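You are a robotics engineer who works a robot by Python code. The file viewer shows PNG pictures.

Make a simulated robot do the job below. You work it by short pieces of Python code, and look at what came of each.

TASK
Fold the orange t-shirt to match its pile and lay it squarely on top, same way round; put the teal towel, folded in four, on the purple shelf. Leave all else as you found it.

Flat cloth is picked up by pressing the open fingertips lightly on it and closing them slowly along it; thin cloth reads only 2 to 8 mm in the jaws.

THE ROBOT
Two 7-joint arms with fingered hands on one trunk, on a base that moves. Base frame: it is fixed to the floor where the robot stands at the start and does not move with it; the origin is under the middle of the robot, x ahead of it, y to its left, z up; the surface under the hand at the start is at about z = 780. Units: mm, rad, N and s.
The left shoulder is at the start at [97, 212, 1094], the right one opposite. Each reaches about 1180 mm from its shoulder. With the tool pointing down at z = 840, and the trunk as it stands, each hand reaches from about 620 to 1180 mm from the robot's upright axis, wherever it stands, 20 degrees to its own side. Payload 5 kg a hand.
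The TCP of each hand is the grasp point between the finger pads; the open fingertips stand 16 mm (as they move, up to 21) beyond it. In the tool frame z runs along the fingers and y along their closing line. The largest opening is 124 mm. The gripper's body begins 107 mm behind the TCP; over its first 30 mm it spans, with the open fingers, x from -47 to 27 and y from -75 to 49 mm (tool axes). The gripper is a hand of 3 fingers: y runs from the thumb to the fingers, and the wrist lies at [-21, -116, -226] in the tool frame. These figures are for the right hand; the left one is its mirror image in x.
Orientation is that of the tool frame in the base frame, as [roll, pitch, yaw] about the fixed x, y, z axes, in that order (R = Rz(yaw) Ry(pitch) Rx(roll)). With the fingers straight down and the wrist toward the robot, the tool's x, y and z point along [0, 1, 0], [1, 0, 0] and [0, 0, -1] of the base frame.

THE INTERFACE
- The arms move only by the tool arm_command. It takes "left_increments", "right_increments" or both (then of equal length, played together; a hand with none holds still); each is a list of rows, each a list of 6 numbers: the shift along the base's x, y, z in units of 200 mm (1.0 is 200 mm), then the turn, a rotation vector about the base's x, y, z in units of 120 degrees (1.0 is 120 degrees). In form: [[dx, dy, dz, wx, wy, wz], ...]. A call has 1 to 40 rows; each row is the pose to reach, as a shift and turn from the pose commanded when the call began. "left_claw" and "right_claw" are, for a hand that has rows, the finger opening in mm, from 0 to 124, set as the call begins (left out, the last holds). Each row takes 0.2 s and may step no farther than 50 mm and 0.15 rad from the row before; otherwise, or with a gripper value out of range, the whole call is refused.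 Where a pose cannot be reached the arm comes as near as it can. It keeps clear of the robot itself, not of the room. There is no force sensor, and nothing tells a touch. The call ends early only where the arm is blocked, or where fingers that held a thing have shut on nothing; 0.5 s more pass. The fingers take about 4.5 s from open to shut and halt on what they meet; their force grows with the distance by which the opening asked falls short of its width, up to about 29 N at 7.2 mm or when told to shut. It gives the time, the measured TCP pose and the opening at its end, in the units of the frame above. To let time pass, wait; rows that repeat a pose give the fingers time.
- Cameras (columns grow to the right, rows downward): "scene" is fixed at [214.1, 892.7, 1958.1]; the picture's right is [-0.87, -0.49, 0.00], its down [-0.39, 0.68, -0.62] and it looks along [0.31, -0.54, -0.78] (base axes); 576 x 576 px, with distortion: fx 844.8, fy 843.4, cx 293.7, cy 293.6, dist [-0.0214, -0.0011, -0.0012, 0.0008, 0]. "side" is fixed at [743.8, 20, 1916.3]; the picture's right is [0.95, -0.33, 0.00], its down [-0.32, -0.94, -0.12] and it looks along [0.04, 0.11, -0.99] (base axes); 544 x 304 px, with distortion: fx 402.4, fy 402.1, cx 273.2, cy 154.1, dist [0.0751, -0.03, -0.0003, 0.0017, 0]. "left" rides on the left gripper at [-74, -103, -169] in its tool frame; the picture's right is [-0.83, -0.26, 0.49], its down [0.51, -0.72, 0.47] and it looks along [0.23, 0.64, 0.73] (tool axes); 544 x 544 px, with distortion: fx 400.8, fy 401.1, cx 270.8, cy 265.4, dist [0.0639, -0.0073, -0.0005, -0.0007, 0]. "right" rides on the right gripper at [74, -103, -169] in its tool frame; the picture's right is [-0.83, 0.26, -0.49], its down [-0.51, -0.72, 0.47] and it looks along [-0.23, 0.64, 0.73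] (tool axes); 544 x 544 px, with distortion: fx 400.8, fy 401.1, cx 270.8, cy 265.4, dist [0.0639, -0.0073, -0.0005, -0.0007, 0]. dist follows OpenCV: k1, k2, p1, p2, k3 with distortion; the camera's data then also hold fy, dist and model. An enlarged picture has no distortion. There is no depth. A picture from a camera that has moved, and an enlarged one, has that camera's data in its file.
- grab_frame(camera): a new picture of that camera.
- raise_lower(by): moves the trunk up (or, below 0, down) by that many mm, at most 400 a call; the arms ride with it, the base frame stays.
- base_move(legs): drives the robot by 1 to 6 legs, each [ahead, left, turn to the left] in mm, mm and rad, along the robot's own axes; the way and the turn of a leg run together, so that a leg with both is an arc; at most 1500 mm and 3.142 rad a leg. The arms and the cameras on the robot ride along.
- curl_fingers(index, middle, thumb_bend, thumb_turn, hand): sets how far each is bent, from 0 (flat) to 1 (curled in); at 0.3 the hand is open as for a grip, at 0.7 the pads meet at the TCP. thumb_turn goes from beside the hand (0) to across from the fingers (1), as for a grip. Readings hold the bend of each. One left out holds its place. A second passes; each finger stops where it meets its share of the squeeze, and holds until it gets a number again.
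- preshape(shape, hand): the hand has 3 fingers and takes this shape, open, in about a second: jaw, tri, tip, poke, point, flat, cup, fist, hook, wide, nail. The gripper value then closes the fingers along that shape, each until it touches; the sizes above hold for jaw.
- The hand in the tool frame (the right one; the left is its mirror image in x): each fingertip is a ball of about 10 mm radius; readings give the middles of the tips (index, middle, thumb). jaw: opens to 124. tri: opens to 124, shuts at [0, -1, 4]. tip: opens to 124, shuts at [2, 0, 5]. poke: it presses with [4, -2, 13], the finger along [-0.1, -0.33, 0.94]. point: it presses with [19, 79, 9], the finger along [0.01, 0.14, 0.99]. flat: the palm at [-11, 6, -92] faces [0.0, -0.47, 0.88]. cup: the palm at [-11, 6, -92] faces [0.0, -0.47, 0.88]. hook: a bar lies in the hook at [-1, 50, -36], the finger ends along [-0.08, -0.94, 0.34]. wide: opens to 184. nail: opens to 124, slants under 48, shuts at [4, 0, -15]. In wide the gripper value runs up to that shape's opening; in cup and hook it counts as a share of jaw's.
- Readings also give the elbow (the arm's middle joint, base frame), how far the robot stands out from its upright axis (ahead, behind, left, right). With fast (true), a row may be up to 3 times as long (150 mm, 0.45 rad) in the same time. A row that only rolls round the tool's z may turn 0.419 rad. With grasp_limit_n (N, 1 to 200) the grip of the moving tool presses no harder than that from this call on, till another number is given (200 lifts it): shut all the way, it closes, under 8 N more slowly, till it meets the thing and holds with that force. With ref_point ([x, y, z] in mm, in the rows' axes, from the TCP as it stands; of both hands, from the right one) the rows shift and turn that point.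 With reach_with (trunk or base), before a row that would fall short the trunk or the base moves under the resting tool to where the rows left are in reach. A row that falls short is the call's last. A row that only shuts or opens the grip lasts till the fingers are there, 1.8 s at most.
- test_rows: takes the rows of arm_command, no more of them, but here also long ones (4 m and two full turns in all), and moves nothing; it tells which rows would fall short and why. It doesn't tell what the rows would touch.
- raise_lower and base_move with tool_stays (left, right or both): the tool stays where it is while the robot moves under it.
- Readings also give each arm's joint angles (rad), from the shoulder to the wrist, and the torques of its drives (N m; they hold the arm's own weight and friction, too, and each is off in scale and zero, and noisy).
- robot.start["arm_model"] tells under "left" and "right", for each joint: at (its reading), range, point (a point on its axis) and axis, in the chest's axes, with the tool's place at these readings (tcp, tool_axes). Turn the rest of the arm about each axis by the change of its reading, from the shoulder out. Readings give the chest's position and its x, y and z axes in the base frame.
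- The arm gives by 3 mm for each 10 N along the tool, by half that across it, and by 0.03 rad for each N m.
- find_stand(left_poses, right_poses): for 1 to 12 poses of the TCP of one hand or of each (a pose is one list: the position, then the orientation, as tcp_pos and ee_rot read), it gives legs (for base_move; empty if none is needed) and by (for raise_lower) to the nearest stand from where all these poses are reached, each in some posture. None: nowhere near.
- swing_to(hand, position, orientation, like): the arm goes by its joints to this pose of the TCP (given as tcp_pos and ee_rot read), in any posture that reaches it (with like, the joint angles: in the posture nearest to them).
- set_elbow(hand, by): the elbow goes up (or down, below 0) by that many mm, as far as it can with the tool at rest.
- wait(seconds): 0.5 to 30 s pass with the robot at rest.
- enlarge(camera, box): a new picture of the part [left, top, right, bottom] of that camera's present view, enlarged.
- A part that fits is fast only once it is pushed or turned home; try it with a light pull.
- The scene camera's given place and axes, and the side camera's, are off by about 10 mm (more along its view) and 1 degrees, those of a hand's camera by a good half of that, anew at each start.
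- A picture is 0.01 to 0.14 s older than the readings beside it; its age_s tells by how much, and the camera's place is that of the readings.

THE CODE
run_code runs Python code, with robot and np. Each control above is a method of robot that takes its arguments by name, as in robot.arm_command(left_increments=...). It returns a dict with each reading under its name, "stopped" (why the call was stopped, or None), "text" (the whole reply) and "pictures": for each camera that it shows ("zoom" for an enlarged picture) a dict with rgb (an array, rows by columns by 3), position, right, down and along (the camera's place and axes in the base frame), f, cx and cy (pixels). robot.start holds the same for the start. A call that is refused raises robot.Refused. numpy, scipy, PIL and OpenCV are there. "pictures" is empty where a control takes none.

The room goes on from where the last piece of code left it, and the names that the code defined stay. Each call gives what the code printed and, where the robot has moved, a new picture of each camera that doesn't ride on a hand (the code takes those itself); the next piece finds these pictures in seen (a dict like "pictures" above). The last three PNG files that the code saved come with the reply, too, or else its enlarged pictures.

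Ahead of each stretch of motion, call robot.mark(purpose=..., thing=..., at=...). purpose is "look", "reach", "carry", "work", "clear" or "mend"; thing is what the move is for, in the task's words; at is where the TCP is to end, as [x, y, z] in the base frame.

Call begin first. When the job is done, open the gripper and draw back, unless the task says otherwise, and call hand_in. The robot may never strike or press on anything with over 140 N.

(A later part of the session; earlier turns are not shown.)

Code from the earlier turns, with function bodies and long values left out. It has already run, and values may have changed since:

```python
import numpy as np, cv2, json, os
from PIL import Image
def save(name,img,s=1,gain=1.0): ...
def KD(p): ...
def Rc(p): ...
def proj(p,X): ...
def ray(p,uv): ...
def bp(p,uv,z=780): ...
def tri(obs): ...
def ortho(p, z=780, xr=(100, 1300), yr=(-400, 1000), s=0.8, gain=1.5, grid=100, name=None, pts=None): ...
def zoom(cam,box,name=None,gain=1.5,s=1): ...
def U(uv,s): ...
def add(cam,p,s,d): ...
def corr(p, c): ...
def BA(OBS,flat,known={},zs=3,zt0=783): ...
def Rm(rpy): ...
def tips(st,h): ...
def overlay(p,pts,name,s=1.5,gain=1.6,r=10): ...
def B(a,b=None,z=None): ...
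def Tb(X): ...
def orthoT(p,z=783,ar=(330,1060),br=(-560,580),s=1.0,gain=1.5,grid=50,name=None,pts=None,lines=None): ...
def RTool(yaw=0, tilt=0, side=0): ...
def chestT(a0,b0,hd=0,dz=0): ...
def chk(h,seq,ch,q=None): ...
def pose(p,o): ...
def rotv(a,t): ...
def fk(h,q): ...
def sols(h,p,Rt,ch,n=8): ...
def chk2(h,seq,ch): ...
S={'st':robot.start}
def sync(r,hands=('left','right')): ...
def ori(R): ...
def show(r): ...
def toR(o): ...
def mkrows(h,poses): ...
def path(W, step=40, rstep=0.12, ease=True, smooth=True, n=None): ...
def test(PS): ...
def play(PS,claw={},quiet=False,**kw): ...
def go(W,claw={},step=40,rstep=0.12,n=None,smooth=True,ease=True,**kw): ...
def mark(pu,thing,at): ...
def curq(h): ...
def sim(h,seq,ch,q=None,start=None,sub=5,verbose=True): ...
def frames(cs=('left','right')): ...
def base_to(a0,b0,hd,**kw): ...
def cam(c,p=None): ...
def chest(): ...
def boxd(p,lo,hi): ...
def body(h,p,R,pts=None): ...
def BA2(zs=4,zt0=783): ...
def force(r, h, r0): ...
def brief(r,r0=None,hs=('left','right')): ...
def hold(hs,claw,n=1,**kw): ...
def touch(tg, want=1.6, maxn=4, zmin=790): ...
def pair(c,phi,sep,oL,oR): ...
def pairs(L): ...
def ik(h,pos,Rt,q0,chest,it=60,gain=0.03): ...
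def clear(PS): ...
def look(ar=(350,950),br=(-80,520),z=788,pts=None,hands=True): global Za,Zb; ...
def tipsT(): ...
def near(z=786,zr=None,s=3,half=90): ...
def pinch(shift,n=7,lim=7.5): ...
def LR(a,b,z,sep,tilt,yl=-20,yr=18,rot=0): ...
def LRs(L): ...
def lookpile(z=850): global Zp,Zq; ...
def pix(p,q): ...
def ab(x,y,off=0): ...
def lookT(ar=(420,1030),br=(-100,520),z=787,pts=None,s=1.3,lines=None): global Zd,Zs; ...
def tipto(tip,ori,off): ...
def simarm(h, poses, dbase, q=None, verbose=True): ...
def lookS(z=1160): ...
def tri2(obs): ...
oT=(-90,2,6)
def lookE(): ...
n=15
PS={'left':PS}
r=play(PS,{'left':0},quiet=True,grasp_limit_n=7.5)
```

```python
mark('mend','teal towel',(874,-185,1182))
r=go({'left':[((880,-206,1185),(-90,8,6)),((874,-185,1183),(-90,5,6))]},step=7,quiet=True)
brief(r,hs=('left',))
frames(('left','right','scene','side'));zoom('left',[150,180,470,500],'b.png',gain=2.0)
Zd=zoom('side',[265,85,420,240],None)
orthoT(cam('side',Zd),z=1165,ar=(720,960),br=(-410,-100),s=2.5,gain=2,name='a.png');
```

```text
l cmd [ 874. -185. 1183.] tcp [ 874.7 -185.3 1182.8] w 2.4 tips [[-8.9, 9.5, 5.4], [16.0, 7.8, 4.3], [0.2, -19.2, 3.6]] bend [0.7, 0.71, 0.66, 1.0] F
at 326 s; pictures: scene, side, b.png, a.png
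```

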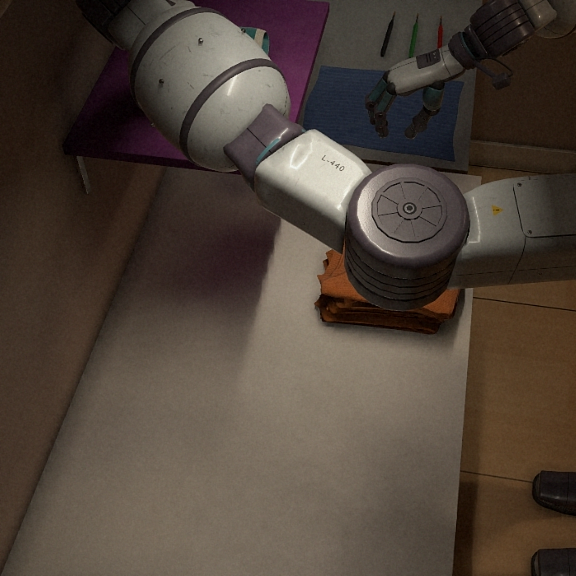

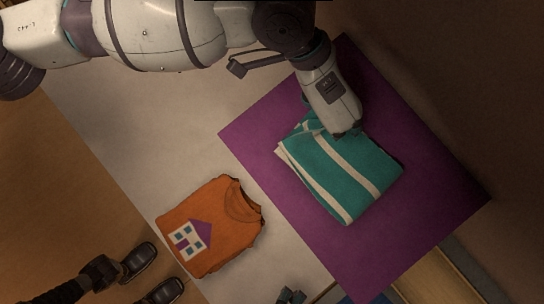

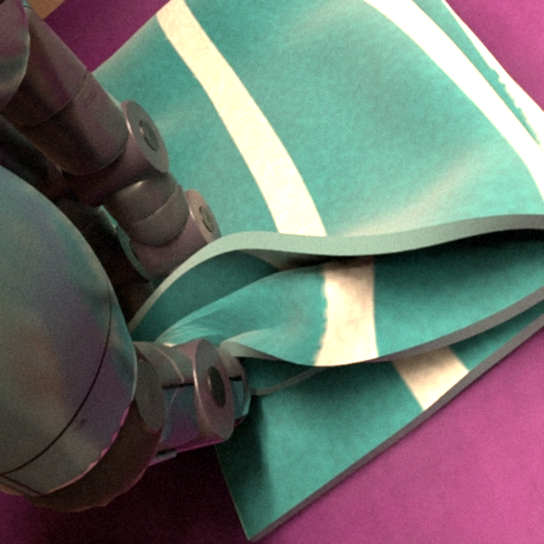

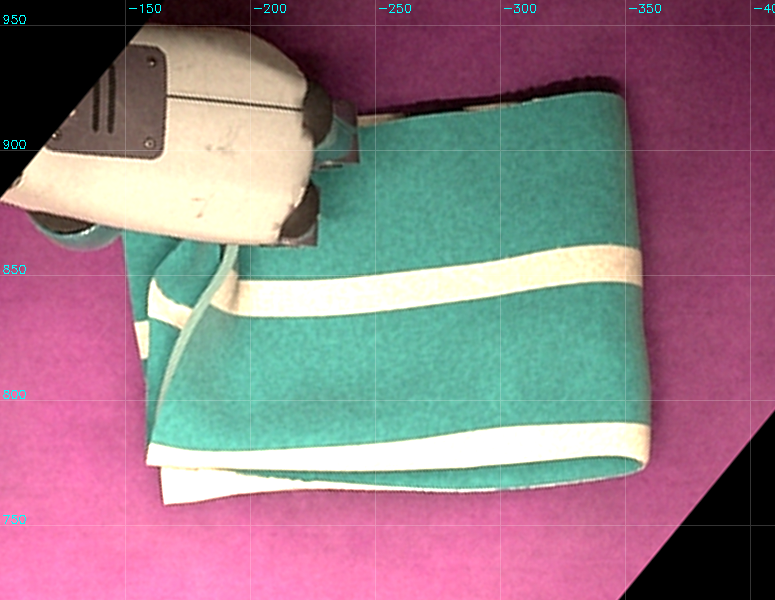

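```python
mark('clear','teal towel',(870,-155,1235))
PS=path({'left':[((874,-173,1186),(-90,0,6)),((874,-159,1196),(-90,-5,6))]},n=9)
r=play(PS,{'left':62},quiet=True)
r=go({'left':[((868,-152,1236),(-88,-2,5))]},step=18,quiet=True)
frames(('left','right','scene','side'));zoom('left',[150,180,544,544],'b.png',gain=2.0)
Zd=zoom('side',[265,85,420,240],None)
orthoT(cam('side',Zd),z=1165,ar=(720,960),br=(-410,-100),s=2.5,gain=2,name='a.png');
```

```text
at 330 s; pictures: scene, side, b.png, a.png
```

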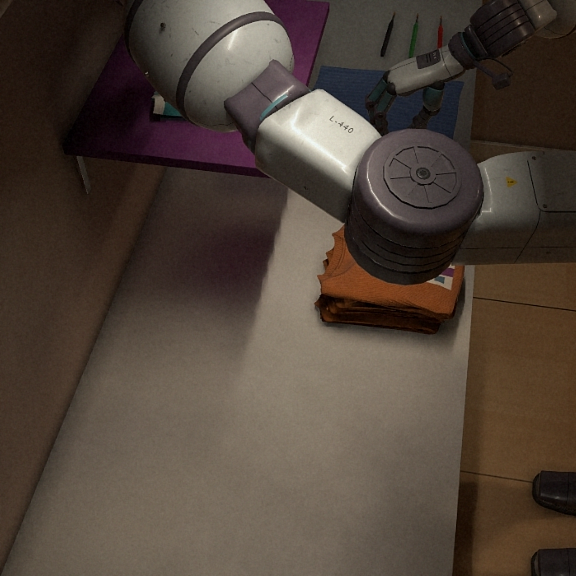

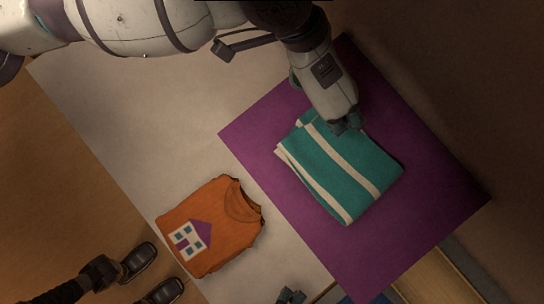

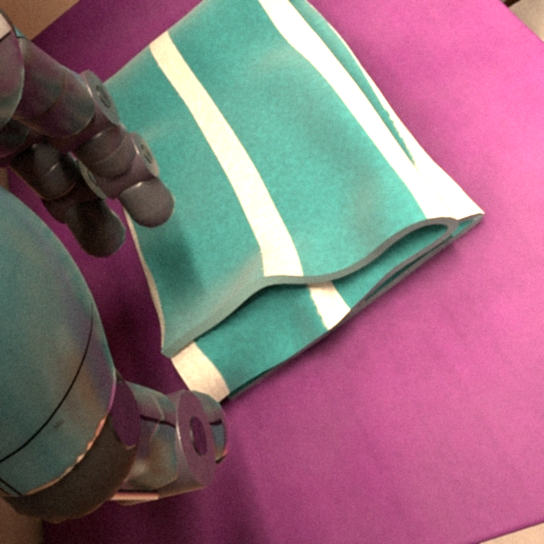

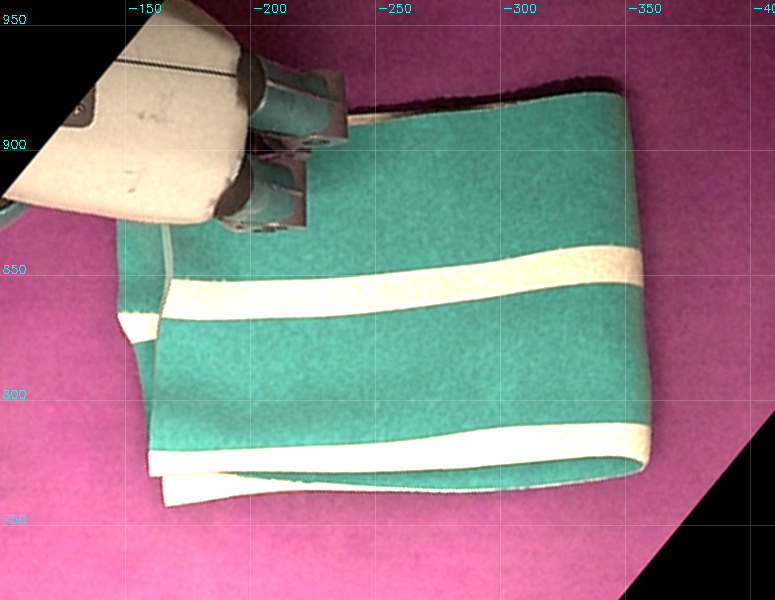

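```python
W={'left':[((800,-70,1250),(-68,8,3)),((715,50,1225),(-42,16,0)),((660,170,1135),(-20,24,0))]}
PS=path(W,step=42);clear(PS)
mark('clear','teal towel',(660,170,1135))
r=play(PS)
frames(('left','right','scene','side'))
Zs=zoom('scene',[140,5,280,135],'b.png',gain=2.0)
Zl=zoom('left',[300,0,544,240],'c.png',gain=2.0)
Zd=zoom('side',[210,20,500,304],None)
a=orthoT(cam('side',Zd),z=1168,ar=(660,1030),br=(-520,-40),s=1.7,gain=1.9)
Zp=zoom('side',[130,150,290,304],None)
b=orthoT(cam('side',Zp),z=872,ar=(360,730),br=(-380,10),s=1.7,gain=1.5)
Image.fromarray(np.hstack([a,b])).save('a.png')
```

```text
left rows 14 ikerr 0 margin 0.28 shelf 70 @ 0 shelf2 237 wall 87 elb [ 142.  541. 1325.]
arms apart 392 @ 0
l tcp [ 659.8  169.9 1135.2] ori [-20.   23.8  -0.1] w 61.5 elb [ 143.  541. 1326.] q [ 1.63  1.45 -1.46  2.23  0.8  -0.6   0.82] tq [25.   4.9 23.7 -0.  -1.1  1.   0.9]
r tcp [ 563.5 -426.7  945.2] ori [10. 12.  0.] w 29.6 elb [ 101. -794. 1156.] q [ 0.36  1.2  -0.48  2.34  0.42 -0.96  0.9 ] tq [22.9 18.5 14.6  4.9 -0.8  1.5  0.2]
at 333 s; pictures: scene, side, b.png, c.png, a.png
```

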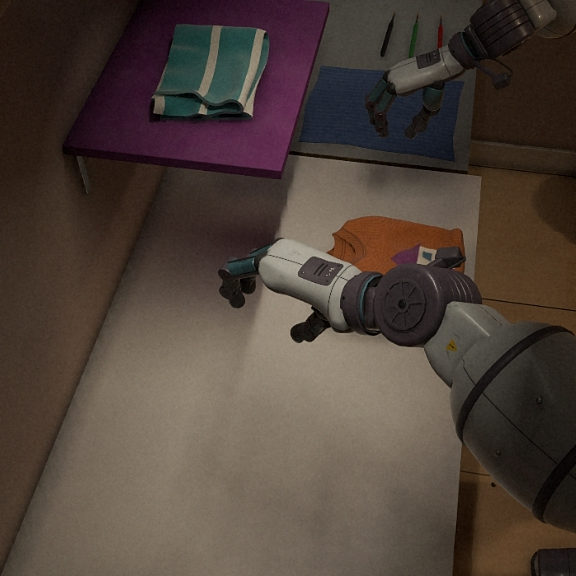

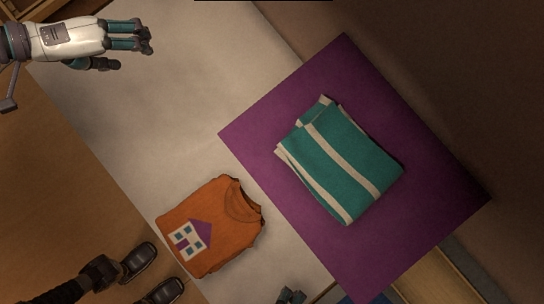

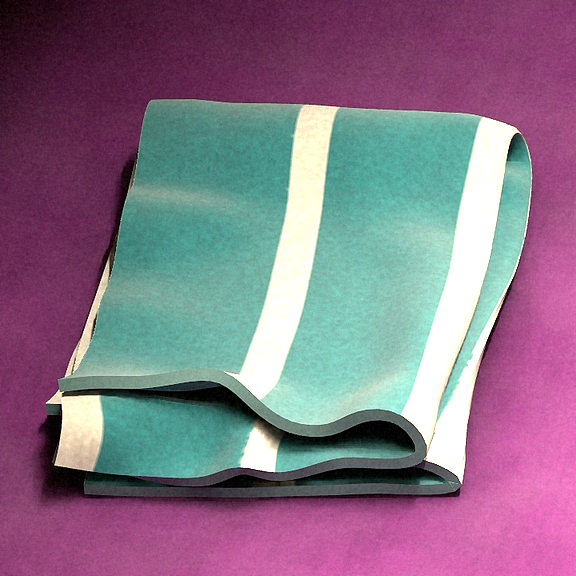

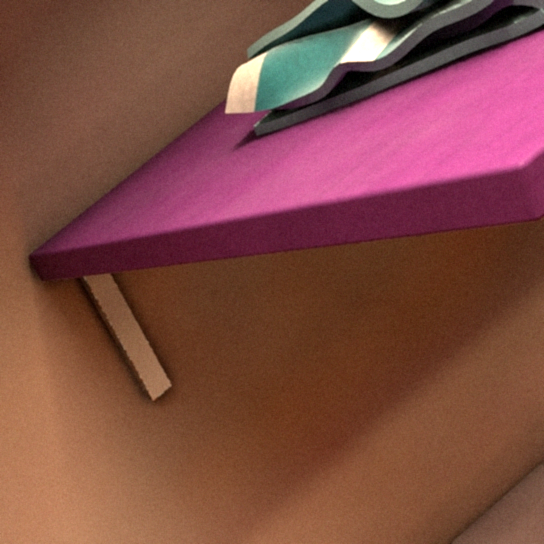

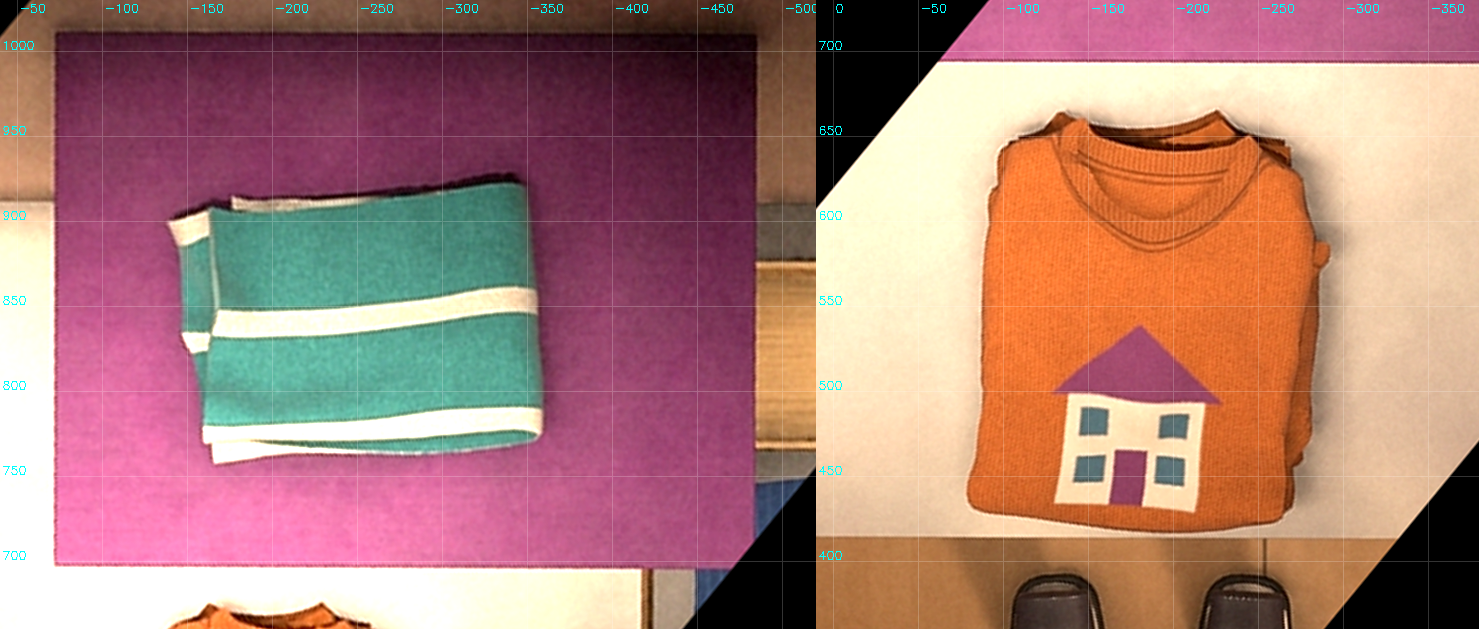

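Request:
hand_in()

```text
Handed in.
```

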